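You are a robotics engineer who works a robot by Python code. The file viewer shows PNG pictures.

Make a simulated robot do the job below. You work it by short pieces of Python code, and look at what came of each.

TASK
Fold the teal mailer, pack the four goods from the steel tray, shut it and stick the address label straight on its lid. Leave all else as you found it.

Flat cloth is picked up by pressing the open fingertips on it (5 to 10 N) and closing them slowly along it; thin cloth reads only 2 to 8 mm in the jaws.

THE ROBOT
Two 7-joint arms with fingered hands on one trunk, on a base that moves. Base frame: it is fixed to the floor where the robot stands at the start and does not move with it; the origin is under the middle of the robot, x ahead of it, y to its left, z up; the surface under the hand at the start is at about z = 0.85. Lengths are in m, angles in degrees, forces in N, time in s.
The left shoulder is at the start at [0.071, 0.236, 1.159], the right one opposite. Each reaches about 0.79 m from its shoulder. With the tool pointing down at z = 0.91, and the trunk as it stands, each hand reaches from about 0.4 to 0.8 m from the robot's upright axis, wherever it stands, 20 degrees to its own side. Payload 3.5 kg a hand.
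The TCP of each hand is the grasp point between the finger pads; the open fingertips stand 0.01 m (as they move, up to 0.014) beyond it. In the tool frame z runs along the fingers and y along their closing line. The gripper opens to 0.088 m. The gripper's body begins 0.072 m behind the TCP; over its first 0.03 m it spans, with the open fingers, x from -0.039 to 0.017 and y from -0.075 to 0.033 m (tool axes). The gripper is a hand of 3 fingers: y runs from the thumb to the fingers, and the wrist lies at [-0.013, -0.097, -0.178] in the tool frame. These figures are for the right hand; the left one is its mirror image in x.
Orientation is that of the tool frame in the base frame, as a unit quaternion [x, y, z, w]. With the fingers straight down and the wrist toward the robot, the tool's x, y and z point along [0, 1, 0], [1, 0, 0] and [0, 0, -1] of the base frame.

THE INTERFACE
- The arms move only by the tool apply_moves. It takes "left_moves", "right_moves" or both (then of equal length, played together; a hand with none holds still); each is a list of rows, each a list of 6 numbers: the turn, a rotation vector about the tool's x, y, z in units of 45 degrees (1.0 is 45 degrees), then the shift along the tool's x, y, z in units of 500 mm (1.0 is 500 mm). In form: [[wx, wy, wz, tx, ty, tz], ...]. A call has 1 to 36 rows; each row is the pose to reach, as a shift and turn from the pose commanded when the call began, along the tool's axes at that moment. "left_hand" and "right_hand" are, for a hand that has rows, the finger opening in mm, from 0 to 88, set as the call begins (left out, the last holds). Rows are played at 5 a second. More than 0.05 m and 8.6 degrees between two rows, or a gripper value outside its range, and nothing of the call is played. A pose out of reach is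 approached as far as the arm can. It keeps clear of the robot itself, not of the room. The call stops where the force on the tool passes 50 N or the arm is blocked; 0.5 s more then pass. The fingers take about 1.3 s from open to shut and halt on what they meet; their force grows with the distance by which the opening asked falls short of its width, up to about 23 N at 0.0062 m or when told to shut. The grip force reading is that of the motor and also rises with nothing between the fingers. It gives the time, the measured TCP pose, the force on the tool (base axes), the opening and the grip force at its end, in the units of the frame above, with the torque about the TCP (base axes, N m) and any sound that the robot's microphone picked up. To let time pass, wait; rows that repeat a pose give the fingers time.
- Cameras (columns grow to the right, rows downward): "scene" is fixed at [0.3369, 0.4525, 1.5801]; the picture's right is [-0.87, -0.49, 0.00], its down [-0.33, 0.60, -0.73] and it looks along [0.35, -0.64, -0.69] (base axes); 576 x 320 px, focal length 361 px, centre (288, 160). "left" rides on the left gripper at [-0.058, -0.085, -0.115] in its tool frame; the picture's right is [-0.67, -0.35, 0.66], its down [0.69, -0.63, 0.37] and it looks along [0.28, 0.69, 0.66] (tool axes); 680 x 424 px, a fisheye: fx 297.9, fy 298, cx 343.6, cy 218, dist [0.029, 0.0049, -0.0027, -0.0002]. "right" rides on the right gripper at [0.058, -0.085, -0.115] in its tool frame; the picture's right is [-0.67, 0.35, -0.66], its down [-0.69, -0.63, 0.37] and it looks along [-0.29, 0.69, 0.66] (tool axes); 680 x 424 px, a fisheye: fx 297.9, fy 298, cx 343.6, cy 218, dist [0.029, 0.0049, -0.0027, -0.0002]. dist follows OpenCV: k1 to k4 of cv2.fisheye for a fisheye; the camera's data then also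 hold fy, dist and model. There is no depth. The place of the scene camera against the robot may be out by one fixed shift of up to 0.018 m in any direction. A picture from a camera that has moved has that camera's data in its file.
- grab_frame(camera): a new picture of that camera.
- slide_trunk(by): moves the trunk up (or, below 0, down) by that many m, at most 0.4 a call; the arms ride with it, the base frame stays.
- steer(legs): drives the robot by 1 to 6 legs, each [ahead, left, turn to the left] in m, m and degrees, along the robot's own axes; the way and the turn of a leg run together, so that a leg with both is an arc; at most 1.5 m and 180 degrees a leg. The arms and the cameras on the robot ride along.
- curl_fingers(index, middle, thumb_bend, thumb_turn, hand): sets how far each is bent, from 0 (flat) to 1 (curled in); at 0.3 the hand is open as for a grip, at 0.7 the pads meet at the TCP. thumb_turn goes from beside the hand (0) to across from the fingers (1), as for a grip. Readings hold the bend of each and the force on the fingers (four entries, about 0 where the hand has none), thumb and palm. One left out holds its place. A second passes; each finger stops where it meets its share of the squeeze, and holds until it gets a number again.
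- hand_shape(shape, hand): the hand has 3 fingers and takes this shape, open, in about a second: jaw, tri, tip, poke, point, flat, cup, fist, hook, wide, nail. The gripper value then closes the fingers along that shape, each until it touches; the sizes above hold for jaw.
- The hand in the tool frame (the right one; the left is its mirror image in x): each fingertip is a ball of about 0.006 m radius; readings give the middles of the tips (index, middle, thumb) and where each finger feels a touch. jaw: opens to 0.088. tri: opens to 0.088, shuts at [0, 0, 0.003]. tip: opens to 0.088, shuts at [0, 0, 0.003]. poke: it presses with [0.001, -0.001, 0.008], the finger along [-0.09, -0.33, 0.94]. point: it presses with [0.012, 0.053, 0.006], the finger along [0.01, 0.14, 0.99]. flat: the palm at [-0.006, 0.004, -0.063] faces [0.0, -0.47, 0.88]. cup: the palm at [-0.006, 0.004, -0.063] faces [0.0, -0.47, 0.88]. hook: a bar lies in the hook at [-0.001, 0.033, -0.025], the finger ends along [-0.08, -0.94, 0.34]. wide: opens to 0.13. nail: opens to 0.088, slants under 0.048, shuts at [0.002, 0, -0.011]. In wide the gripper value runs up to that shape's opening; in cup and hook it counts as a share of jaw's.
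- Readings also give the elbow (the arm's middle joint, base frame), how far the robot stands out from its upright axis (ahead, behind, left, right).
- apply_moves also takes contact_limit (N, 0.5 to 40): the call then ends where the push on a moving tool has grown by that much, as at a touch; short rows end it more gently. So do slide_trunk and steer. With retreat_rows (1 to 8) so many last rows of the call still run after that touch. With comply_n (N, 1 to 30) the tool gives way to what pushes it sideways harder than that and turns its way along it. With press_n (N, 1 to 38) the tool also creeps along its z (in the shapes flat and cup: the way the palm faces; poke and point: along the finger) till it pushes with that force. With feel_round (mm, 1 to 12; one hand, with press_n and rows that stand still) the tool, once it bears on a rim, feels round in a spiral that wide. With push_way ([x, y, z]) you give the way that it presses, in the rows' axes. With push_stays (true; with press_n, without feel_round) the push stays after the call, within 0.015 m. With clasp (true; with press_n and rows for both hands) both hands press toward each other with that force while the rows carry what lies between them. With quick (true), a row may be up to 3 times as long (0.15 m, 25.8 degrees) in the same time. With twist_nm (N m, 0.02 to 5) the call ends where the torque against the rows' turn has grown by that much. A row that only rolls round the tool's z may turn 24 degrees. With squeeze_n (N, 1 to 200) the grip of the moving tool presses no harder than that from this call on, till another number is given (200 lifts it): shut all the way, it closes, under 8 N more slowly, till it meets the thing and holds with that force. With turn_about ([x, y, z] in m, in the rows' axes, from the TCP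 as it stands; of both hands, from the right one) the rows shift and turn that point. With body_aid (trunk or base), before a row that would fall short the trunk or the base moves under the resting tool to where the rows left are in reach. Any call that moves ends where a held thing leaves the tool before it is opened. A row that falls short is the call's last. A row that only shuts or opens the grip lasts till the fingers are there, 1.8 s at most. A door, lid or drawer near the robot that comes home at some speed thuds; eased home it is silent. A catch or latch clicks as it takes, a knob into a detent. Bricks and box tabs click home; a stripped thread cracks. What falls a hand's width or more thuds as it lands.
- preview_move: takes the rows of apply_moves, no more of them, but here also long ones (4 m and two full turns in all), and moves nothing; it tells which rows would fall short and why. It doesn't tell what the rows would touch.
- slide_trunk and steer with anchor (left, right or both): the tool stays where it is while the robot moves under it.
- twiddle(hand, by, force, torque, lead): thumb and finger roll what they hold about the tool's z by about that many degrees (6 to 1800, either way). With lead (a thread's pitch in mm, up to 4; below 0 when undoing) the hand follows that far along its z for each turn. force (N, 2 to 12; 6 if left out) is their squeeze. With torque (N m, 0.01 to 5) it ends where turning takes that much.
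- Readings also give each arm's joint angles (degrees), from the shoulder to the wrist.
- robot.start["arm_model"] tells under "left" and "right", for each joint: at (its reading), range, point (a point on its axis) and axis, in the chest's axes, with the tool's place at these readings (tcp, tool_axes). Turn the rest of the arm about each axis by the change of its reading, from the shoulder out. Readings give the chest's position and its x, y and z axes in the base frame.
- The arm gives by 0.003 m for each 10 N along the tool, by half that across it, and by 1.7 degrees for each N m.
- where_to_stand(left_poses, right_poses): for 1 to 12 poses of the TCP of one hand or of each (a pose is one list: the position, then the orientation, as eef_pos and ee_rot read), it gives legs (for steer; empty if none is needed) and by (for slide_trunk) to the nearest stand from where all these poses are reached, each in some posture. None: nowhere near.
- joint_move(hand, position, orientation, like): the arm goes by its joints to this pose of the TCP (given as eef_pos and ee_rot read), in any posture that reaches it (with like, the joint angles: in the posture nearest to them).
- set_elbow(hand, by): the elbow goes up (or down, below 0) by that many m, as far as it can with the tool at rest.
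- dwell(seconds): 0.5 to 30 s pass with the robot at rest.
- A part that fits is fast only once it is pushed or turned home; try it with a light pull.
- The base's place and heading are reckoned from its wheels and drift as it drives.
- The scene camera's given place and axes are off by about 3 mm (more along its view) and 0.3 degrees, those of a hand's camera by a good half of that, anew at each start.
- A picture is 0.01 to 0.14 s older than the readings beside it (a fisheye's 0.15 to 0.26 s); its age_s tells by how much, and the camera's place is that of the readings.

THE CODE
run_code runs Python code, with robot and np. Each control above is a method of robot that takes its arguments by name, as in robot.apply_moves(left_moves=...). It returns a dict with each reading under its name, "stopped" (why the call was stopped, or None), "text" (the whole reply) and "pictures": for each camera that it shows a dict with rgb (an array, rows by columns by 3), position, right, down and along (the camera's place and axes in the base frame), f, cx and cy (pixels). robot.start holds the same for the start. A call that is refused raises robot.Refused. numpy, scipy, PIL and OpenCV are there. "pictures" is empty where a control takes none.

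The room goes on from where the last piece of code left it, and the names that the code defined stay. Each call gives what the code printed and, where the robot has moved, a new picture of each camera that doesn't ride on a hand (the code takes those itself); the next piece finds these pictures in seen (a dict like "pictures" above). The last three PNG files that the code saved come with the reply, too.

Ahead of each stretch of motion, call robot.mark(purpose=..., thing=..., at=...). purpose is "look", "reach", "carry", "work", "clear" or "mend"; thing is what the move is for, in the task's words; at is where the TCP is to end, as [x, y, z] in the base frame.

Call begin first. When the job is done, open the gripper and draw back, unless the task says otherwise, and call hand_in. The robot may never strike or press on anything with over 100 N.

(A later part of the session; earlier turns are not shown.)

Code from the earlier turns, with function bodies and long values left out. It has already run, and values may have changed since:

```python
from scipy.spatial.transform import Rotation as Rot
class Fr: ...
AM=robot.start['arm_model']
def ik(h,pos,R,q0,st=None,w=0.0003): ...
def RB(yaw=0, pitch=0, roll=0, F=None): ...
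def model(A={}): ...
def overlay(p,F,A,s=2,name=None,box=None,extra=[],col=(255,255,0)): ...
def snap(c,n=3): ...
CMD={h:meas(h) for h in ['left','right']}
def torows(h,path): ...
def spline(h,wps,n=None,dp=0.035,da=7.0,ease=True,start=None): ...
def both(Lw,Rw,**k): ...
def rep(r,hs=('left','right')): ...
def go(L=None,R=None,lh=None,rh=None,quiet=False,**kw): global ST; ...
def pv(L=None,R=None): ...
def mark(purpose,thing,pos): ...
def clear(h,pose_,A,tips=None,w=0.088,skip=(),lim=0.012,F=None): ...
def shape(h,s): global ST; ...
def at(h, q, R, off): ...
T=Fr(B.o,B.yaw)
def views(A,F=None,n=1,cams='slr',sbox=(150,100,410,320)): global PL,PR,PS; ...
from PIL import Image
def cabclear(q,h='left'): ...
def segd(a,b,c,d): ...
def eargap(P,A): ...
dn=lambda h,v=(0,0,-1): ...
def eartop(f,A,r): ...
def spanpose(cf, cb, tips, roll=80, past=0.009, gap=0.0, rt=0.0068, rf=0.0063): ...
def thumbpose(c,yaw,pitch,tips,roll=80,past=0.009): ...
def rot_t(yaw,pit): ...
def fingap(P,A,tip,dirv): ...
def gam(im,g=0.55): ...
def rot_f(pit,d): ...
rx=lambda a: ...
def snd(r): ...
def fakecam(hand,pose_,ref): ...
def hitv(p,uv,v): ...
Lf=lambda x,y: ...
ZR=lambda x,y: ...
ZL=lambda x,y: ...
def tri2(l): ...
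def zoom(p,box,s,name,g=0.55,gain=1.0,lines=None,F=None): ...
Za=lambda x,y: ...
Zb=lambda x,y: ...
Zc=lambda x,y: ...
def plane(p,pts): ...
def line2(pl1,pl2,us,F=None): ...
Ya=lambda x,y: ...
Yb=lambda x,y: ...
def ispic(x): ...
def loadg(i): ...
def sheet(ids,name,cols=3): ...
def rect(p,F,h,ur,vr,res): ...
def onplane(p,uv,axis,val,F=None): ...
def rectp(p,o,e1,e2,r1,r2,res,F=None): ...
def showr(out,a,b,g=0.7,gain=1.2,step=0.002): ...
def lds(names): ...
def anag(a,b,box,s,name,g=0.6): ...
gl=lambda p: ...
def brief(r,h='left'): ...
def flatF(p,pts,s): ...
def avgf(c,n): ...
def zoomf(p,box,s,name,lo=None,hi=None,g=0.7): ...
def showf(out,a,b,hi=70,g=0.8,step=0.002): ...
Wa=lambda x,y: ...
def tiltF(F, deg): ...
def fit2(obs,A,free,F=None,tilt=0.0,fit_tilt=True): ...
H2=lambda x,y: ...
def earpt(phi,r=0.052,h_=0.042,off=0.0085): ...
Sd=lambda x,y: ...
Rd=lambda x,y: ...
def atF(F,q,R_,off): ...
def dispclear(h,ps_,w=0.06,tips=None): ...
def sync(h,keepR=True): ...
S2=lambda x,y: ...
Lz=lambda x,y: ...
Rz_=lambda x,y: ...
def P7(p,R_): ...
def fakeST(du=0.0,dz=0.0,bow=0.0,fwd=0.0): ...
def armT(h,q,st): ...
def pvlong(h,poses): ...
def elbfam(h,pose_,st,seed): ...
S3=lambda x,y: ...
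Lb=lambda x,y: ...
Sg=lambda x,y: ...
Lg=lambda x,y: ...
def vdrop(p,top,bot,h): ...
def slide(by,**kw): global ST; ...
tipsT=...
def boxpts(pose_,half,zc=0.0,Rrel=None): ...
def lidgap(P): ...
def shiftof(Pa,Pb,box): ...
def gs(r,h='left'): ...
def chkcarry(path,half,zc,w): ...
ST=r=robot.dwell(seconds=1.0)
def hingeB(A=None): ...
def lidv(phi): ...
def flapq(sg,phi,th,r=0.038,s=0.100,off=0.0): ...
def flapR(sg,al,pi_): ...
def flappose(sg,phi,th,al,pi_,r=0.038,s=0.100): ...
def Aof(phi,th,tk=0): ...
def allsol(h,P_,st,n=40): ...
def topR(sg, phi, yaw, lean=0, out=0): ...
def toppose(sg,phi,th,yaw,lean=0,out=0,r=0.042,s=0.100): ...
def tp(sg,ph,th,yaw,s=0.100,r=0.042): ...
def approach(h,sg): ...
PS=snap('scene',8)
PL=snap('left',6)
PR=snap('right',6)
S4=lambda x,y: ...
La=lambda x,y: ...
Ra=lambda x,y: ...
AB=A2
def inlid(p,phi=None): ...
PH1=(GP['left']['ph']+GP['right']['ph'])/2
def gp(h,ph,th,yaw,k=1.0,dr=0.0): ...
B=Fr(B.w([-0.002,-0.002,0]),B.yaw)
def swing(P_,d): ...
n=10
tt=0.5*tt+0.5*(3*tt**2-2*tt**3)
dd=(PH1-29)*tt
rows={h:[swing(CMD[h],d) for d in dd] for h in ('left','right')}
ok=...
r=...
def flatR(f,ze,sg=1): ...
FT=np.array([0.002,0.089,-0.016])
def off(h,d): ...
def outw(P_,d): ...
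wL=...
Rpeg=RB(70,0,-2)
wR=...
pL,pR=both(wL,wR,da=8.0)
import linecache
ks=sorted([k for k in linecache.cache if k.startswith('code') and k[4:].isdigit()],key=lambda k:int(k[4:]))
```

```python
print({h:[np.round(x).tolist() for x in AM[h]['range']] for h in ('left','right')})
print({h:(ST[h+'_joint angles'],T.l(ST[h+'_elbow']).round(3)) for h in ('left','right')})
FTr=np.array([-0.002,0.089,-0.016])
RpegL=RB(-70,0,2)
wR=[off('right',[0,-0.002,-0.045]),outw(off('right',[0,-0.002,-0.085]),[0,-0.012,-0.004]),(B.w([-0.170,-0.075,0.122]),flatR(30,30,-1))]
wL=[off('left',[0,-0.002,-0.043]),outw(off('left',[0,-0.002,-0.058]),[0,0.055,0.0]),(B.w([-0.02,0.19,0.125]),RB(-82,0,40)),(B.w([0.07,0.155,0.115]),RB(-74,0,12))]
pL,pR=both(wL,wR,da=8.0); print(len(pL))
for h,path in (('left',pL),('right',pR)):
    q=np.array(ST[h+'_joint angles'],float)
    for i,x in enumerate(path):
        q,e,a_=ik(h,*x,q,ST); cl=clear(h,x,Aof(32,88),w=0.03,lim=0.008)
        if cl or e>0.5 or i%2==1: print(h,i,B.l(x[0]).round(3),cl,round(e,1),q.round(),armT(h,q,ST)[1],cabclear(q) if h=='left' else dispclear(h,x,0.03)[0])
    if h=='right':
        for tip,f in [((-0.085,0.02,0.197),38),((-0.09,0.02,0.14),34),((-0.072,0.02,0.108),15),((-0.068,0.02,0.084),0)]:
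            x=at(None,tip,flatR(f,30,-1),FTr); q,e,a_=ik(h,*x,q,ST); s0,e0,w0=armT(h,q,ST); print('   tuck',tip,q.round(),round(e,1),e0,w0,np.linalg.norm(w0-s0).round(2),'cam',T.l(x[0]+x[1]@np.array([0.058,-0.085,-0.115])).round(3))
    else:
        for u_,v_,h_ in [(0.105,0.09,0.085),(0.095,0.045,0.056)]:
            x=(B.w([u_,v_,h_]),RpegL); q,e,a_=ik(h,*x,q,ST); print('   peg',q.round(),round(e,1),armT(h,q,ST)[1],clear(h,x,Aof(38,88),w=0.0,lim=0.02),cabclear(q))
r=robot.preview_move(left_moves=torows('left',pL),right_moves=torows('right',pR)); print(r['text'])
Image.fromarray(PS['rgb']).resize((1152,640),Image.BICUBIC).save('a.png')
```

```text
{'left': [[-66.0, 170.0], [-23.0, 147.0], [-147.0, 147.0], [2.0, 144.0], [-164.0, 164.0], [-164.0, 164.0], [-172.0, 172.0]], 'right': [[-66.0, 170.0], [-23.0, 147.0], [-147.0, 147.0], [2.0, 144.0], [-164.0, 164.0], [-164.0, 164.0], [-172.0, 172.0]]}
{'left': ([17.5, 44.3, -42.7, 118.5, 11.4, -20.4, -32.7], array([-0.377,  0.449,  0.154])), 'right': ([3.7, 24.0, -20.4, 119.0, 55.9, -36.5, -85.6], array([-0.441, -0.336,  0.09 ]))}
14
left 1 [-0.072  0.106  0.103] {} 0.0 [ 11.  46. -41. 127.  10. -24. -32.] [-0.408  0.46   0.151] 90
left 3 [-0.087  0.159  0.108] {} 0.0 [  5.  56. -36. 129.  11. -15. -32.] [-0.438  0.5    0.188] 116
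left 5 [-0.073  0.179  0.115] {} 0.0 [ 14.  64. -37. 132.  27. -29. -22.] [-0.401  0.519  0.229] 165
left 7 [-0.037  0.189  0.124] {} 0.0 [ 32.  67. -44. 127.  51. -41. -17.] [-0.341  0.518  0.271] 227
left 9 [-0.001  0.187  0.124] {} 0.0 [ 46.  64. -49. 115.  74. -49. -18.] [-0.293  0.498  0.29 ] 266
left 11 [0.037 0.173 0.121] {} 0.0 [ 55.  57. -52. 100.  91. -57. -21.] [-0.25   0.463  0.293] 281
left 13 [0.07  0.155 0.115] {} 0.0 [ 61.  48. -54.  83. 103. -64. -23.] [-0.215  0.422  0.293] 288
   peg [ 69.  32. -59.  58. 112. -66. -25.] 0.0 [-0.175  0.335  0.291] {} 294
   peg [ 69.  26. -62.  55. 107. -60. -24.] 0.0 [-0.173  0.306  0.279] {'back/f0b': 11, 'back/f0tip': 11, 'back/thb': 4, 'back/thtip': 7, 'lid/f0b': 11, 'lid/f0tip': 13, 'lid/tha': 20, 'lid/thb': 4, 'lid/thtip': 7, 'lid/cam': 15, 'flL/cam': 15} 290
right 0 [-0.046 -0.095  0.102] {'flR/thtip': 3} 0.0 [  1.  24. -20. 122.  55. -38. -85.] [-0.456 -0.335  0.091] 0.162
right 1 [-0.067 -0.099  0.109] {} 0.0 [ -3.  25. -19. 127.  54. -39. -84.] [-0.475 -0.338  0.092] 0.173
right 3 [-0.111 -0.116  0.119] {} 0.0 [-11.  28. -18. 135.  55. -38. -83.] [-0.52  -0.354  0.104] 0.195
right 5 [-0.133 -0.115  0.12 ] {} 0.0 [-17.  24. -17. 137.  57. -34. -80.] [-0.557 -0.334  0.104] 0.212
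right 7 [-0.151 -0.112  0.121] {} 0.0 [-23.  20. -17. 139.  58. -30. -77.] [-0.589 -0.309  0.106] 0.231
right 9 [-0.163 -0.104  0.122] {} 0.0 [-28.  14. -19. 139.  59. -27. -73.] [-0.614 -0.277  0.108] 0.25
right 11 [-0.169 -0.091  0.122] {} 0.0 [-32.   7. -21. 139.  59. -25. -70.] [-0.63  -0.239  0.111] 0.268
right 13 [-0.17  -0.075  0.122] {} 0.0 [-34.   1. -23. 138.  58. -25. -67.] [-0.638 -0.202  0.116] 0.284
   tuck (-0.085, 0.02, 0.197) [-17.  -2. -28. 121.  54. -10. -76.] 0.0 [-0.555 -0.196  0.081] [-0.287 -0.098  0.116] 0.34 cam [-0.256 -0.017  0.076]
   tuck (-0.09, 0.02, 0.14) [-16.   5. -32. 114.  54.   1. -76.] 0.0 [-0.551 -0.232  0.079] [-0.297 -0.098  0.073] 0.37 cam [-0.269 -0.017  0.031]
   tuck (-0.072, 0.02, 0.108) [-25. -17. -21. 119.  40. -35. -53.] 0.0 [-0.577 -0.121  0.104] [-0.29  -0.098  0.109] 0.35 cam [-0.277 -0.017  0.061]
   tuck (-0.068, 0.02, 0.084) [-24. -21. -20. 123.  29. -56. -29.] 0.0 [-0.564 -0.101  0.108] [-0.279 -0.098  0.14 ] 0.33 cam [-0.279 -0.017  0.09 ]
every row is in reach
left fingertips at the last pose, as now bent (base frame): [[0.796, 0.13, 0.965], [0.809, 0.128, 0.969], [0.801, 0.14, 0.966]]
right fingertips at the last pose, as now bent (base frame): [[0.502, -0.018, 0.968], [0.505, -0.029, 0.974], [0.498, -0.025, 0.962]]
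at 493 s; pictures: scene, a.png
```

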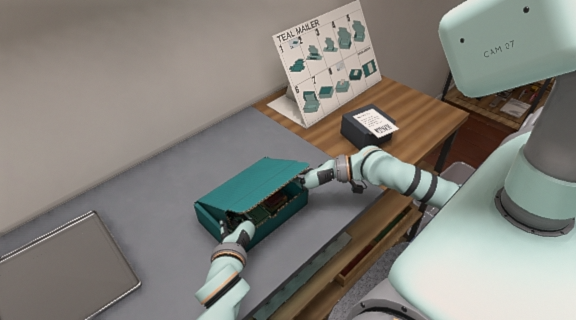

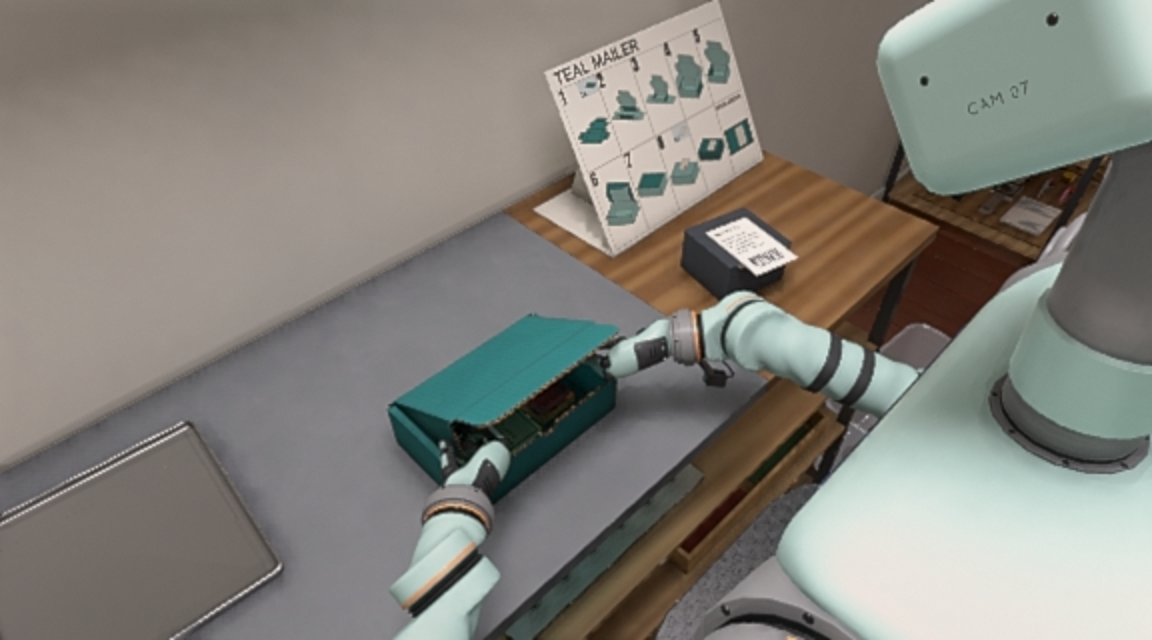

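```python
print({k:ST[k] for k in ST if 'stand' in k or 'chest' in k})
for ze in (40,50):
    pre=at(None,(-0.135,-0.035,0.175),flatR(36,ze,-1),FTr)
    wR=[off('right',[0,-0.002,-0.045]),outw(off('right',[0,-0.002,-0.080]),[0,-0.006,-0.006]),pre]
    pR=spline('right',wR,n=14)
    q=np.array(ST['right_joint angles'],float); print('ze',ze,'pre',B.l(pre[0]).round(3))
    for i,x in enumerate(pR):
        q,e,a_=ik('right',*x,q,ST); cl=clear('right',x,Aof(32,88),w=0.03,lim=0.008)
        if cl or e>0.5 or i%4==1: print('  ',i,B.l(x[0]).round(3),cl,round(e,1),q.round(),armT('right',q,ST)[1:],'cam',T.l(x[0]+x[1]@np.array([0.058,-0.085,-0.115])).round(3))
    for tip,f in [((-0.085,0.01,0.197),36),((-0.09,0.01,0.14),32),((-0.072,0.01,0.108),15),((-0.068,0.01,0.084),0)]:
        x=at(None,tip,flatR(f,ze,-1),FTr); q,e,a_=ik('right',*x,q,ST); s0,e0,w0=armT('right',q,ST); print('   tuck',tip,q.round(),round(e,1),e0,w0,np.linalg.norm(w0-s0).round(2),'cam',T.l(x[0]+x[1]@np.array([0.058,-0.085,-0.115])).round(3))
q=np.array([61,48,-54,83,103,-64,-23.])
for yaw,roll,u_,h_ in [(-90,8,0.090,0.056),(-90,12,0.093,0.056),(-90,16,0.096,0.056)]:
    x=(B.w([u_,0.02,h_]),RB(yaw,0,roll)); q,e,a_=ik('left',*x,q,ST); s0,e0,w0=armT('left',q,ST)
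    print(yaw,roll,q.round(),round(e,1),w0,np.linalg.norm(w0-s0).round(3),clear('left',x,Aof(40,88),w=0.08,lim=0.02))
```

```text
{'stands out': [0.476, 0.265, 0.505, 0.422], 'chest position': [0.2103, 0.1515, 1.2238], 'chest axes': [[0.9587, -0.2764, -0.0666], [0.277, 0.9609, 0.0], [0.064, -0.0185, 0.9978]]}
ze 40 pre [-0.147 -0.079  0.097]
   0 [-0.045 -0.095  0.103] {'flR/thtip': 3} 0.0 [  1.  24. -20. 122.  55. -38. -85.] (array([-0.455, -0.336,  0.091]), array([-0.211, -0.2  ,  0.161])) cam [-0.176 -0.176  0.075]
   1 [-0.065 -0.099  0.109] {} 0.0 [ -2.  25. -19. 127.  54. -39. -84.] (array([-0.473, -0.338,  0.092]), array([-0.231, -0.204,  0.167])) cam [-0.196 -0.18   0.082]
   5 [-0.123 -0.109  0.115] {} 0.0 [-14.  26. -18. 135.  58. -33. -82.] (array([-0.54 , -0.343,  0.102]), array([-0.289, -0.218,  0.164])) cam [-0.26  -0.178  0.082]
   9 [-0.143 -0.1    0.11 ] {} 0.0 [-20.  23. -20. 134.  66. -22. -79.] (array([-0.572, -0.327,  0.105]), array([-0.312, -0.21 ,  0.142])) cam [-0.291 -0.146  0.075]
   13 [-0.147 -0.079  0.097] {} 0.0 [-21.  20. -25. 130.  73. -11. -80.] (array([-0.579, -0.31 ,  0.102]), array([-0.32 , -0.186,  0.116])) cam [-0.302 -0.107  0.067]
   tuck (-0.085, 0.01, 0.197) [-14.   3. -22. 125.  57. -27. -65.] 0.0 [-0.538 -0.224  0.075] [-0.27  -0.142  0.138] 0.32 cam [-0.252 -0.062  0.089]
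   tuck (-0.09, 0.01, 0.14) [-14.   9. -26. 119.  61. -17. -70.] 0.0 [-0.542 -0.255  0.078] [-0.278 -0.142  0.094] 0.35 cam [-0.264 -0.062  0.043]
   tuck (-0.072, 0.01, 0.108) [-16.  -4. -18. 121.  49. -44. -45.] 0.0 [-0.546 -0.192  0.079] [-0.266 -0.142  0.116] 0.34 cam [-0.267 -0.062  0.064]
   tuck (-0.068, 0.01, 0.084) [-14.  -9. -14. 123.  45. -65. -26.] 0.0 [-0.534 -0.164  0.08 ] [-0.254 -0.142  0.14 ] 0.33 cam [-0.268 -0.062  0.09 ]
ze 50 pre [-0.14  -0.088  0.102]
   0 [-0.044 -0.095  0.102] {'flR/thtip': 3} 0.0 [  1.  24. -20. 122.  55. -37. -85.] (array([-0.453, -0.335,  0.091]), array([-0.209, -0.2  ,  0.16 ])) cam [-0.174 -0.176  0.075]
   1 [-0.062 -0.098  0.108] {} 0.0 [ -2.  25. -20. 126.  54. -39. -84.] (array([-0.47 , -0.338,  0.092]), array([-0.227, -0.203,  0.166])) cam [-0.192 -0.179  0.081]
   5 [-0.119 -0.109  0.115] {} 0.0 [-12.  27. -18. 135.  59. -36. -81.] (array([-0.528, -0.35 ,  0.103]), array([-0.281, -0.22 ,  0.17 ])) cam [-0.253 -0.183  0.086]
   9 [-0.136 -0.103  0.112] {} 0.0 [-16.  27. -18. 134.  69. -29. -76.] (array([-0.548, -0.349,  0.107]), array([-0.294, -0.225,  0.155])) cam [-0.279 -0.164  0.083]
   13 [-0.14  -0.088  0.102] {} 0.0 [-17.  25. -20. 130.  77. -23. -75.] (array([-0.553, -0.339,  0.104]), array([-0.295, -0.215,  0.134])) cam [-0.288 -0.139  0.077]
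   tuck (-0.085, 0.01, 0.197) [ -7.  10. -19. 126.  63. -36. -60.] 0.0 [-0.503 -0.267  0.073] [-0.245 -0.17   0.156] 0.32 cam [-0.238 -0.094  0.099]
   tuck (-0.09, 0.01, 0.14) [ -9.  14. -22. 119.  69. -28. -69.] 0.0 [-0.515 -0.283  0.078] [-0.252 -0.17   0.11 ] 0.35 cam [-0.249 -0.094  0.052]
   tuck (-0.072, 0.01, 0.108) [ -8.   8. -17. 119.  60. -48. -42.] 0.0 [-0.506 -0.254  0.072] [-0.236 -0.17   0.124] 0.35 cam [-0.25  -0.094  0.068]
   tuck (-0.068, 0.01, 0.084) [ -5.   7. -16. 120.  59. -64. -21.] 0.0 [-0.491 -0.248  0.07 ] [-0.223 -0.17   0.14 ] 0.34 cam [-0.251 -0.094  0.09 ]
-90 8 [ 73.  22. -67.  48. 121. -64. -50.] 0.0 [0.072 0.125 0.234] 0.56 {'back/f0a': 19, 'back/f0b': -2, 'back/f0tip': 0, 'back/f1b': 14, 'back/f1tip': 15, 'back/thb': 3, 'back/thtip': 6, 'lid/f0a': 12, 'lid/f0b': -2, 'lid/f0tip': 0, 'lid/f1b': 14, 'lid/f1tip': 15, 'lid/tha': 18, 'lid/thb': 3, 'lid/thtip': 6, 'lid/cam': 13, 'flL/cam': 13}
-90 12 [ 72.  24. -68.  53. 117. -58. -49.] 0.0 [0.062 0.125 0.233] 0.552 {'back/f0a': 18, 'back/f0b': 0, 'back/f0tip': 1, 'back/f1b': 16, 'back/f1tip': 17, 'back/thb': 5, 'back/thtip': 8, 'lid/f0a': 11, 'lid/f0b': -1, 'lid/f0tip': 1, 'lid/f1b': 15, 'lid/f1tip': 17, 'lid/tha': 17, 'lid/thb': 5, 'lid/thtip': 8, 'lid/cam': 5, 'tuck/cam': 19, 'flL/cam': 5}
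-90 16 [ 72.  26. -69.  57. 112. -54. -49.] 0.0 [0.053 0.125 0.23 ] 0.544 {'back/f0a': 17, 'back/f0b': 1, 'back/f0tip': 3, 'back/f1b': 17, 'back/f1tip': 19, 'back/thb': 7, 'back/thtip': 10, 'lid/f0a': 11, 'lid/f0b': 1, 'lid/f0tip': 3, 'lid/f1b': 17, 'lid/f1tip': 19, 'lid/tha': 17, 'lid/thb': 7, 'lid/thtip': 9, 'lid/cam': -2, 'tuck/cam': 14, 'flL/cam': -2}
at 493 s; pictures: none, as the robot has not moved
```

```python
ZE=45
pre=at(None,(-0.135,-0.035,0.175),flatR(36,ZE,-1),FTr)
wR=[off('right',[0,-0.002,-0.045]),outw(off('right',[0,-0.002,-0.078]),[0,-0.004,-0.006]),pre]
wL=[off('left',[0,-0.002,-0.043]),outw(off('left',[0,-0.002,-0.058]),[0,0.055,0.0]),(B.w([-0.02,0.19,0.125]),RB(-84,0,38)),(B.w([0.085,0.155,0.115]),RB(-86,0,10))]
pL,pR=both(wL,wR,da=8.0); print(len(pL))
ok=True
for h,path in (('left',pL),('right',pR)):
    q=np.array(ST[h+'_joint angles'],float)
    for i,x in enumerate(path):
        q,e,a_=ik(h,*x,q,ST); cl=clear(h,x,Aof(32,88),w=0.03,lim=0.008); cl2=clear(h,x,Aof(48,88),w=0.03,lim=0.004) if i>3 else {}
        if cl or cl2 or e>0.5: print(h,i,B.l(x[0]).round(3),cl,cl2,round(e,1))
        if e>0.5 or (i>0 and cl and min(cl.values())<2): ok=False
        if h=='left' and cabclear(q)<30: ok=False
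    print(h,q.round(),armT(h,q,ST))
pL=[CMD['left']]*3+pL; pR=[CMD['right']]*3+pR
r=pv(L=pL,R=pR)
if ok and 'every row' in r['text']:
    mark('clear','teal mailer lid side flaps',pR[-1][0])
    r=go(L=pL,R=pR,lh=30,rh=30); snd(r)
    views(Aof(31,90),n=3)
```

```text
14
left [ 67.  45. -58.  69. 121. -71. -43.] (array([-0.453,  0.257,  0.38 ]), array([-0.196,  0.398,  0.307]), array([0.055, 0.258, 0.292]))
right 0 [-0.043 -0.095  0.102] {'flR/thtip': 3} {} 0.0
right 1 [-0.06  -0.098  0.107] {'flR/thtip': 8} {} 0.0
right [-19.  22. -22. 130.  75. -18. -77.] (array([-0.477, -0.22 ,  0.372]), array([-0.567, -0.323,  0.102]), array([-0.308, -0.201,  0.125]))
preview: every row is in reach
left fingertips at the last pose, as now bent (base frame): [[0.811, 0.126, 0.965], [0.823, 0.122, 0.968], [0.817, 0.135, 0.966]]
right fingertips at the last pose, as now bent (base frame): [[0.524, -0.036, 0.945], [0.529, -0.044, 0.953], [0.523, -0.044, 0.94]]
L tcp [0.0868 0.1541 0.1151] err [ 1.8 -0.9  0.1] F [-0.3  0.  -0.2] w 0.0307 g 0.0 ff [0.0, 0.0, 0.1, 0.0, 0.0, 0.0] 
   tips [[0.0841, 0.1324, 0.1113], [0.098, 0.1339, 0.1139], [0.0857, 0.1761, 0.114]] q [69, 47, -62, 71, 123, -67, -44] elb [-0.19  0.39  0.32]
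R tcp [-0.1456 -0.0839  0.0985] err [-1.6 -0.  -0.9] F [ 0.2 -0.  -0.2] w 0.0296 g 0.0 ff [0.0, 0.1, 0.0, 0.0, 0.0, 0.1] 
   tips [[-0.1409, -0.0664, 0.109], [-0.1324, -0.0762, 0.1161], [-0.1483, -0.0977, 0.0813]] q [-19, 23, -23, 131, 73, -17, -76] elb [-0.56 -0.34  0.1 ]
t 498.7 | left joints allow a turn about the tool's z of: [50.0, -150.0] | right joints allow a turn about the tool's z of: [40.0, -260.0]
at 499 s; pictures: scene, a.png, b.png, c.png
```

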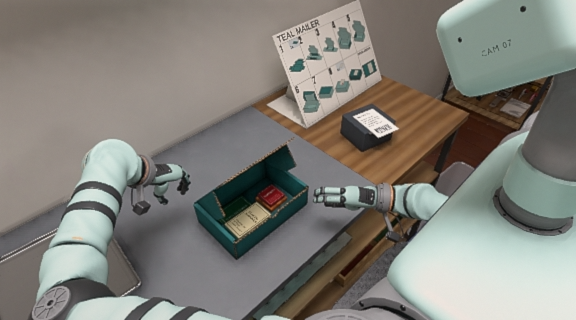

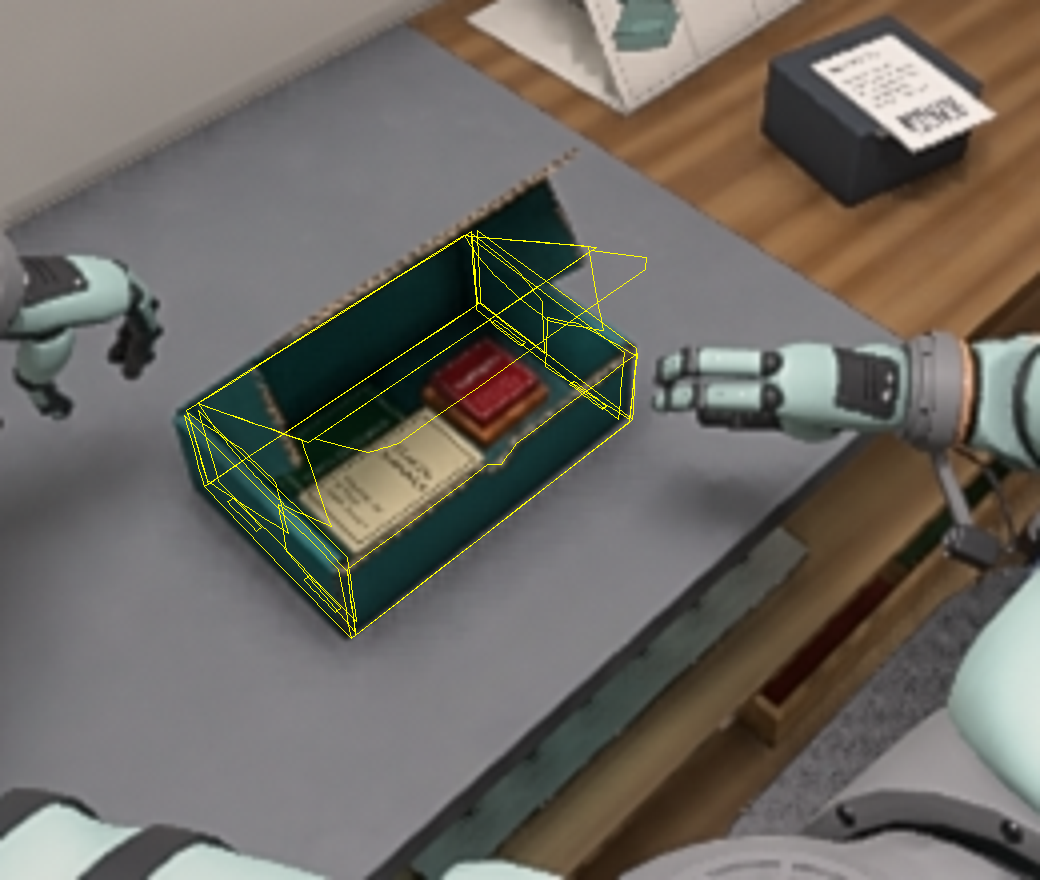

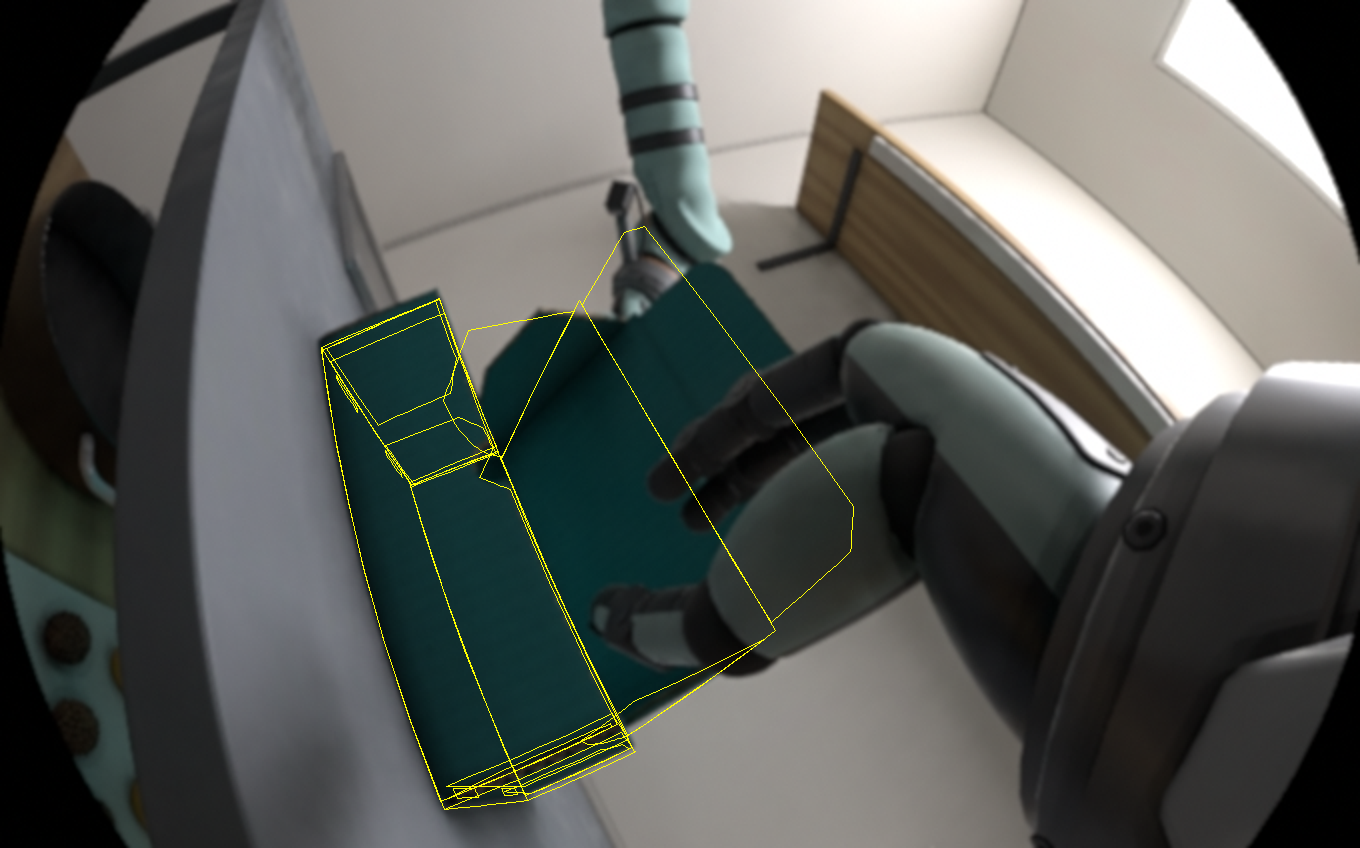

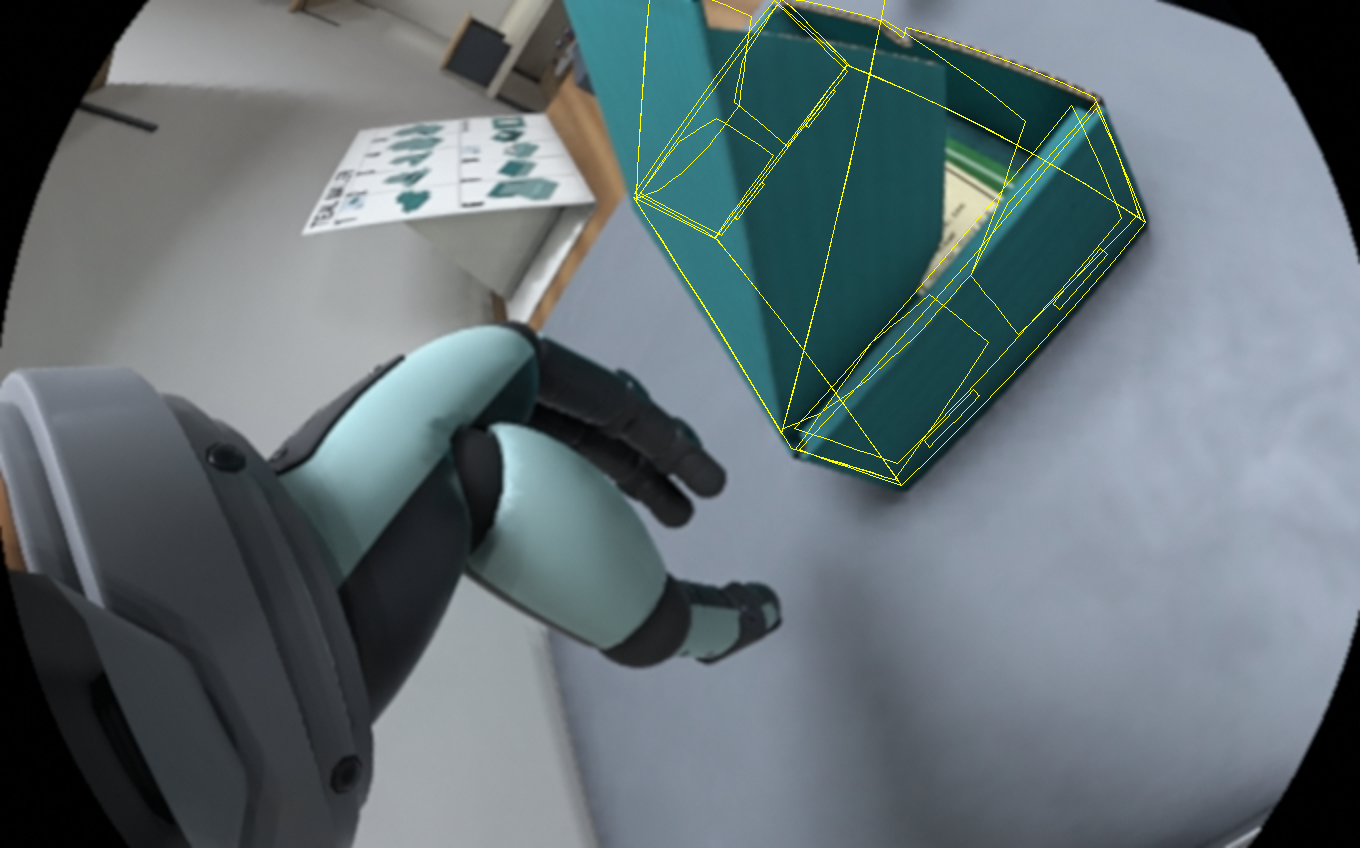

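```python
A=Aof(54,88)
M=model(A)
for k in ('lid','tuck','flL','flR','back','front'): print(k,np.round(M[k],4).tolist())
print(M.keys())
overlay(PS,B,A,6,'a.png',box=(180,120,330,270)); overlay(PR,B,A,3,'b.png',box=(140,100,440,424)); overlay(PL,B,A,3,'c.png',box=(260,0,620,270))
```

```text
lid [[0.0762, -0.105, 0.0695], [-0.0084, -0.105, 0.186], [-0.0084, 0.105, 0.186], [0.0762, 0.105, 0.0695]]
tuck [[-0.0084, -0.101, 0.186], [-0.039, -0.099, 0.228], [-0.046, -0.087, 0.2377], [-0.046, 0.087, 0.2377], [-0.039, 0.099, 0.228], [-0.0084, 0.101, 0.186]]
flL [[0.075, 0.105, 0.0711], [0.0608, 0.1055, 0.0669], [0.043, 0.106, 0.0676], [0.0195, 0.1065, 0.0727], [-0.0087, 0.1071, 0.0844], [-0.0411, 0.1071, 0.1289], [-0.0037, 0.105, 0.1795]]
flR [[0.075, -0.105, 0.0711], [0.0608, -0.1055, 0.0669], [0.043, -0.106, 0.0676], [0.0195, -0.1065, 0.0727], [-0.0087, -0.1071, 0.0844], [-0.0411, -0.1071, 0.1289], [-0.0037, -0.105, 0.1795]]
back [[0.074, -0.1125, 0.0], [0.0762, -0.1125, 0.069], [0.0762, 0.1125, 0.069], [0.074, 0.1125, 0.0]]
front [[-0.074, -0.1125, 0.0], [-0.0773, -0.1125, 0.0689], [-0.0773, -0.011, 0.0689], [-0.0768, 0.0, 0.0589], [-0.0773, 0.011, 0.0689], [-0.0773, 0.1125, 0.0689], [-0.074, 0.1125, 0.0]]
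dict_keys(['base', 'front', 'back', 'lid', 'tuck', 'feL', 'beL', 'flL', 'sL', 'iL', 'slotL0', 'slotL1', 'feR', 'beR', 'flR', 'sR', 'iR', 'slotR0', 'slotR1'])
at 499 s; pictures: a.png, b.png, c.png
```

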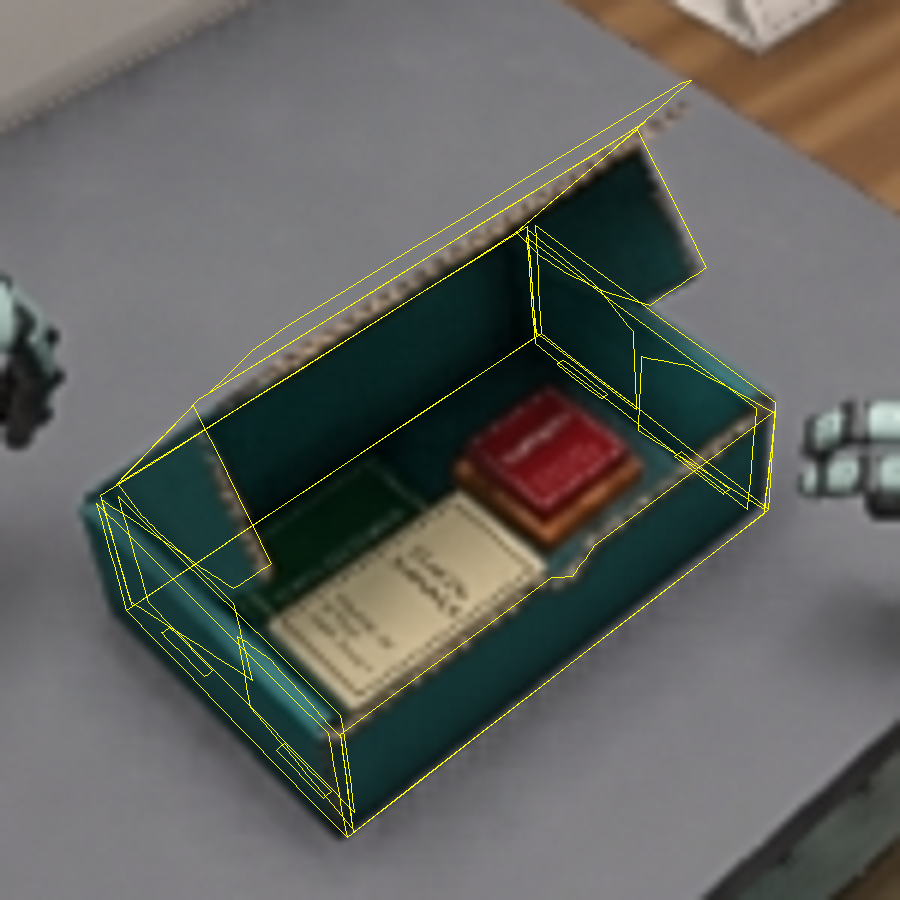

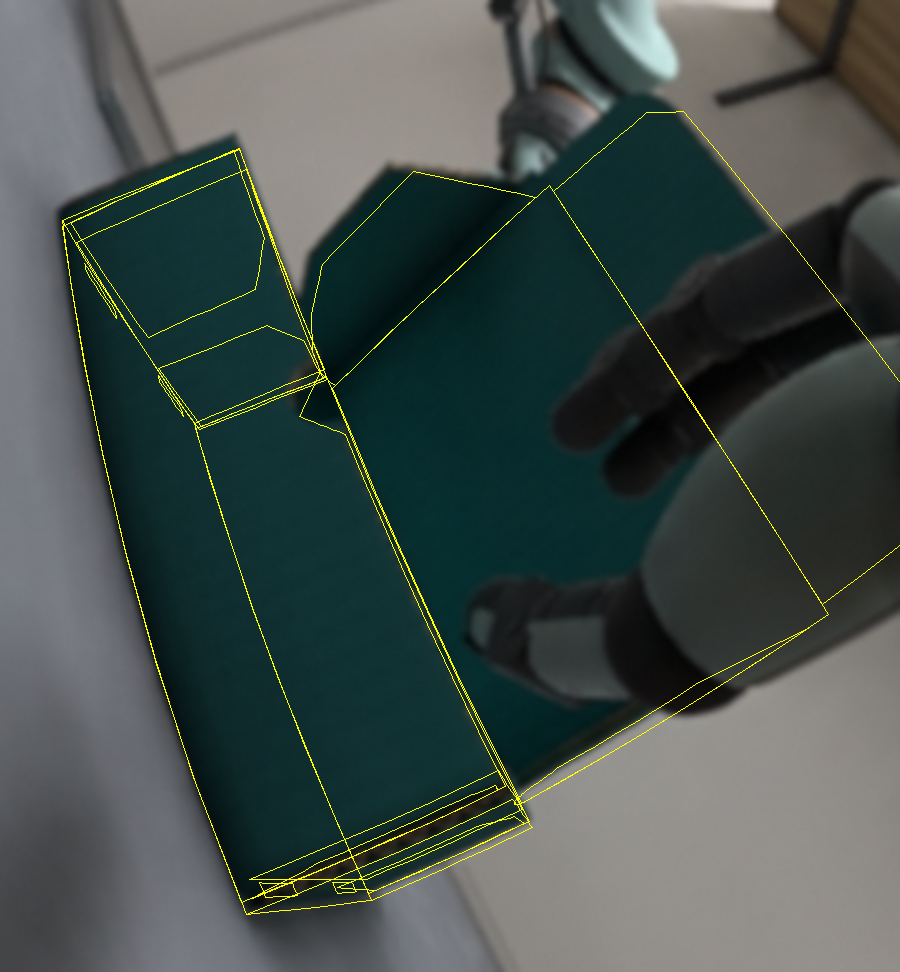

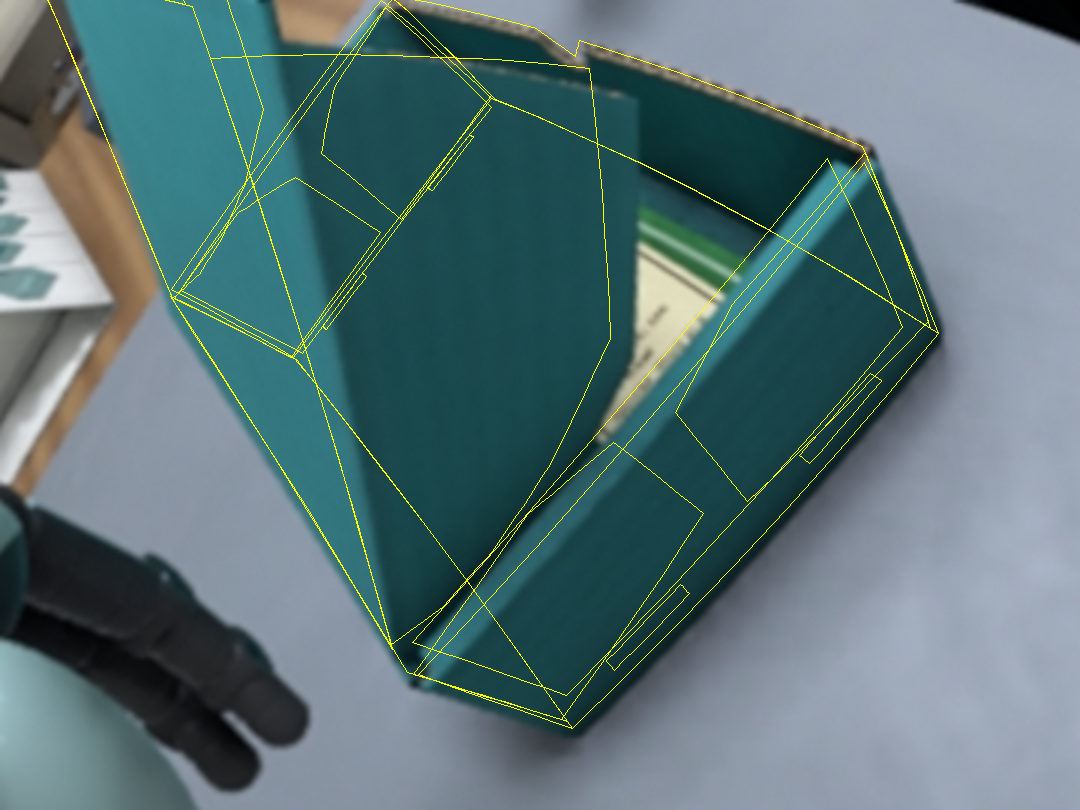

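```python
obs=[(PS,'flL',5,225.3,217.0),(PS,'flR',5,296.7,165.3),(PS,'flR',6,286.7,144.7),(PS,'front',5,235.8,242.5),(PS,'back',2,195,203.8),(PS,'front',1,308.3,188),(PS,'tuck',1,295,136.7),
(PL,'flL',5,472.7,32.7),(PL,'flL',6,354.3,14),(PL,'flL',4,472,119.3),(PL,'front',5,550.7,50.7),(PL,'back',2,397.3,228),(PL,'front',3,453.3,22),
(PR,'flL',5,270,155),(PR,'front',5,218.7,145),(PR,'front',6,159.3,170),(PR,'tuck',4,347.3,131.7),(PR,'tuck',3,360,131.7),(PR,'front',1,316,369.3),(PR,'front',0,221,401.7)]
A2,F2,_=fit2(obs,Aof(52,86),['lid','flL','flR','tuck','front','back'],fit_tilt=False)
print('phi',180-A2['lid']-A2['back'],T.l(F2.o) if hasattr(F2,'o') else None,F2.yaw-T.yaw)
overlay(PS,F2,A2,6,'a.png',box=(180,120,330,270)); overlay(PR,F2,A2,3,'b.png',box=(140,100,440,424)); overlay(PL,F2,A2,3,'c.png',box=(260,0,620,270))
```

```text
{'lid': 46.8, 'flL': 87.1, 'flR': 84.4, 'tuck': 0.7, 'front': 91.2, 'back': 82.9, 'du': -3.1, 'dv': 3.1, 'dyaw': 1.4, 'tilt': 0.0} res [0. 2. 2. 2. 2. 1. 2. 1. 0. 0. 2. 1. 2. 3. 0. 1. 1. 1. 0. 1. 1. 2. 1. 1.
 1. 2. 0. 1. 1. 3. 1. 1. 2. 1. 2. 0. 6. 6. 1. 2. 0.]
phi 50.26727455226593 [-0.01022057  0.01148975  0.        ] 0.8759897878516512
at 499 s; pictures: a.png, b.png, c.png
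```

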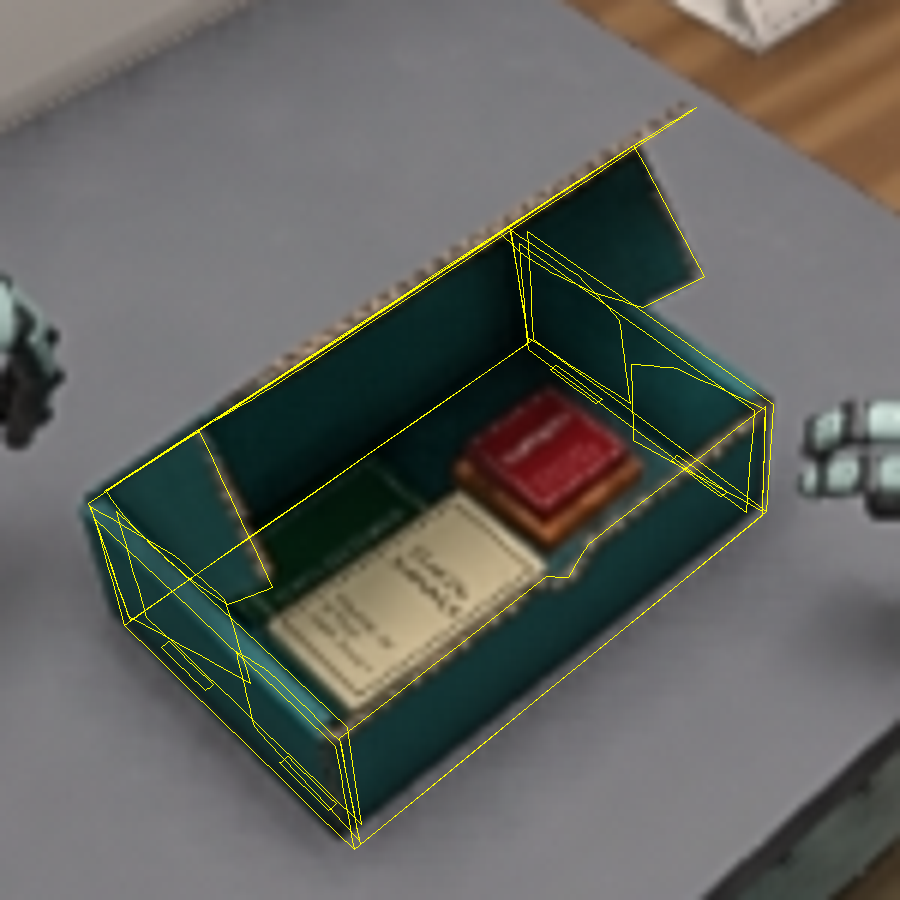

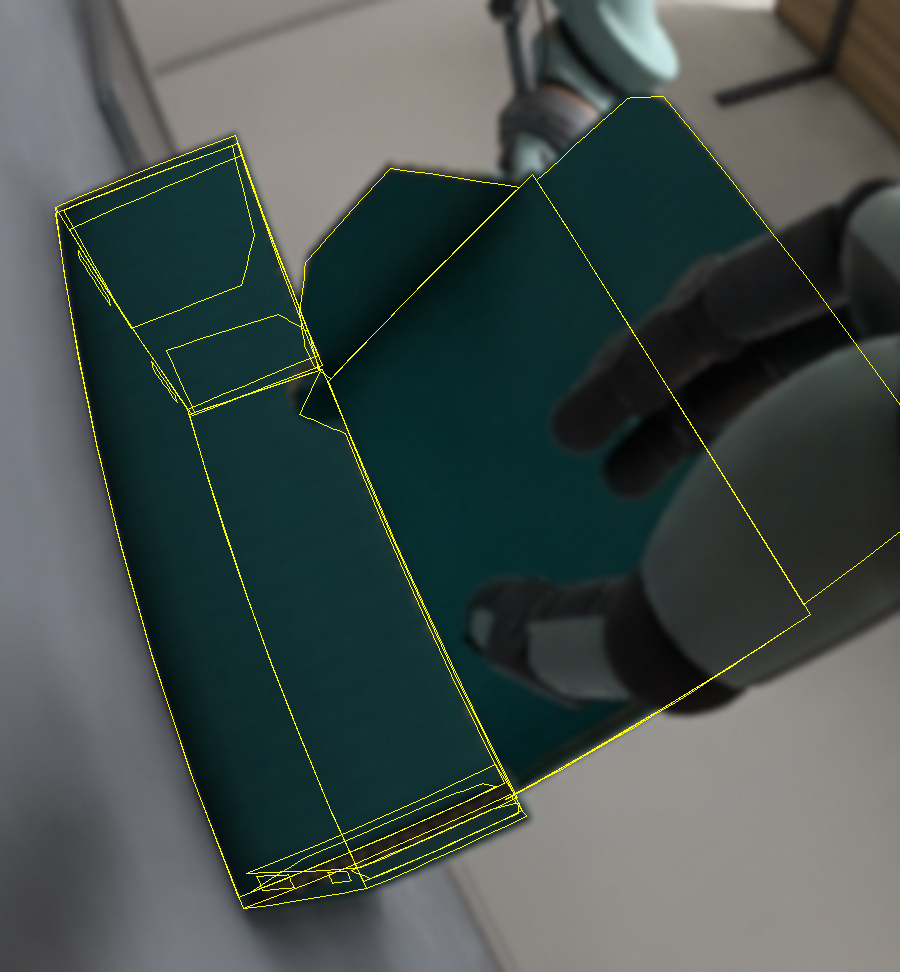

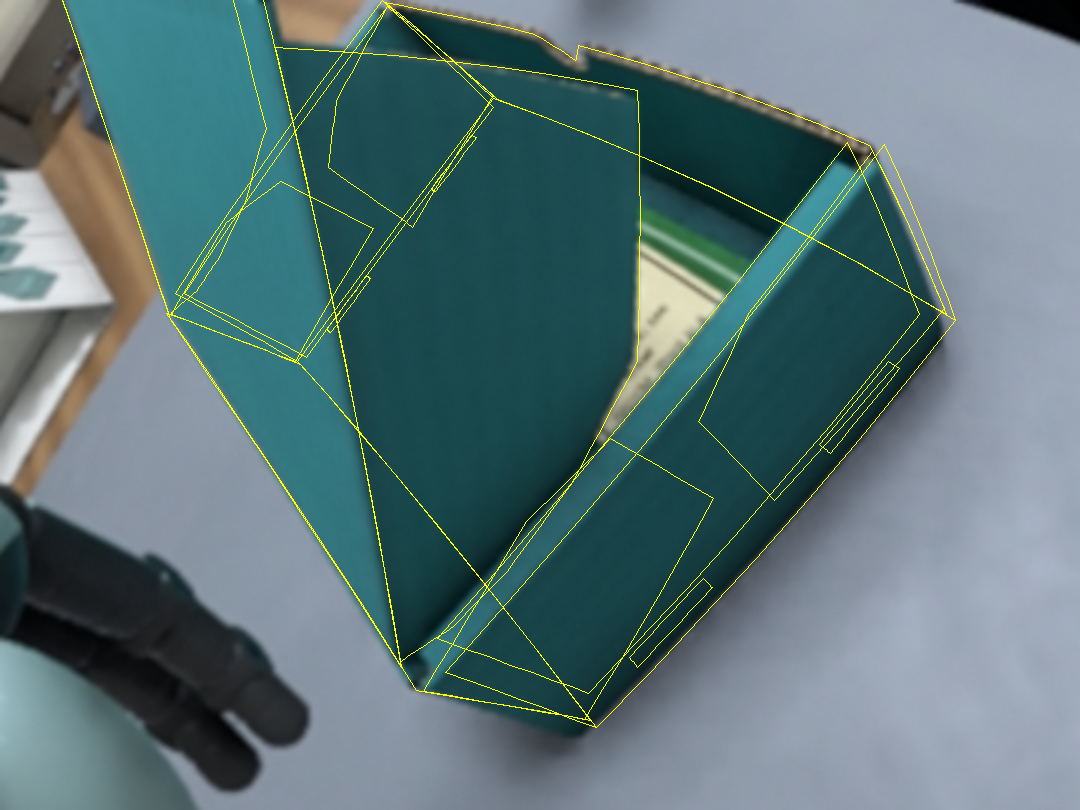

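```python
A2,F2,_=fit2(obs,dict(Aof(50,86),front=87.5,back=86.5,lid=43.5),['lid','flL','flR','tuck'],fit_tilt=False)
B=F2; AB.update(A2); print('phi',180-AB['lid']-AB['back'],T.l(B.o),B.yaw-T.yaw,hingeB())
mark('reach','teal mailer tuck flap',CMD['right'][0])
r=shape('right','flat'); print(tipsT('right',B))
PS=snap('scene',3); PR=snap('right',2); PL=snap('left',2)
zoom(PS,(280,150,420,250),8,'a.png',g=0.8); Image.fromarray(PR['rgb']).resize((1360,848),Image.BICUBIC).save('b.png')
```

```text
{'lid': 43.3, 'flL': 87.3, 'flR': 84.4, 'tuck': 0.2, 'du': 1.0, 'dv': 3.5, 'dyaw': 1.3, 'tilt': 0.0} res [0. 2. 2. 2. 2. 1. 2. 2. 1. 0. 2. 0. 2. 2. 0. 2. 1. 1. 0. 1. 0. 2. 1. 1.
 1. 2. 0. 1. 0. 3. 1. 4. 3. 1. 2. 0. 6. 6. 0. 3. 0.]
phi 50.198786127931214 [-0.00612851  0.01180548  0.        ] 0.810950293662863 [0.07824287 0.         0.06937037]
flat [[0.0087, 0.0784, -0.0175], [-0.0093, 0.0843, -0.0094], [0.038, 0.0434, -0.0373]] [0.03, 0.05, 0.72, 0.23] 0.0805
[[-0.1484 -0.0344  0.1626]
 [-0.1305 -0.0411  0.1704]
 [-0.1888 -0.0414  0.1345]]
at 500 s; pictures: scene, a.png, b.png
```

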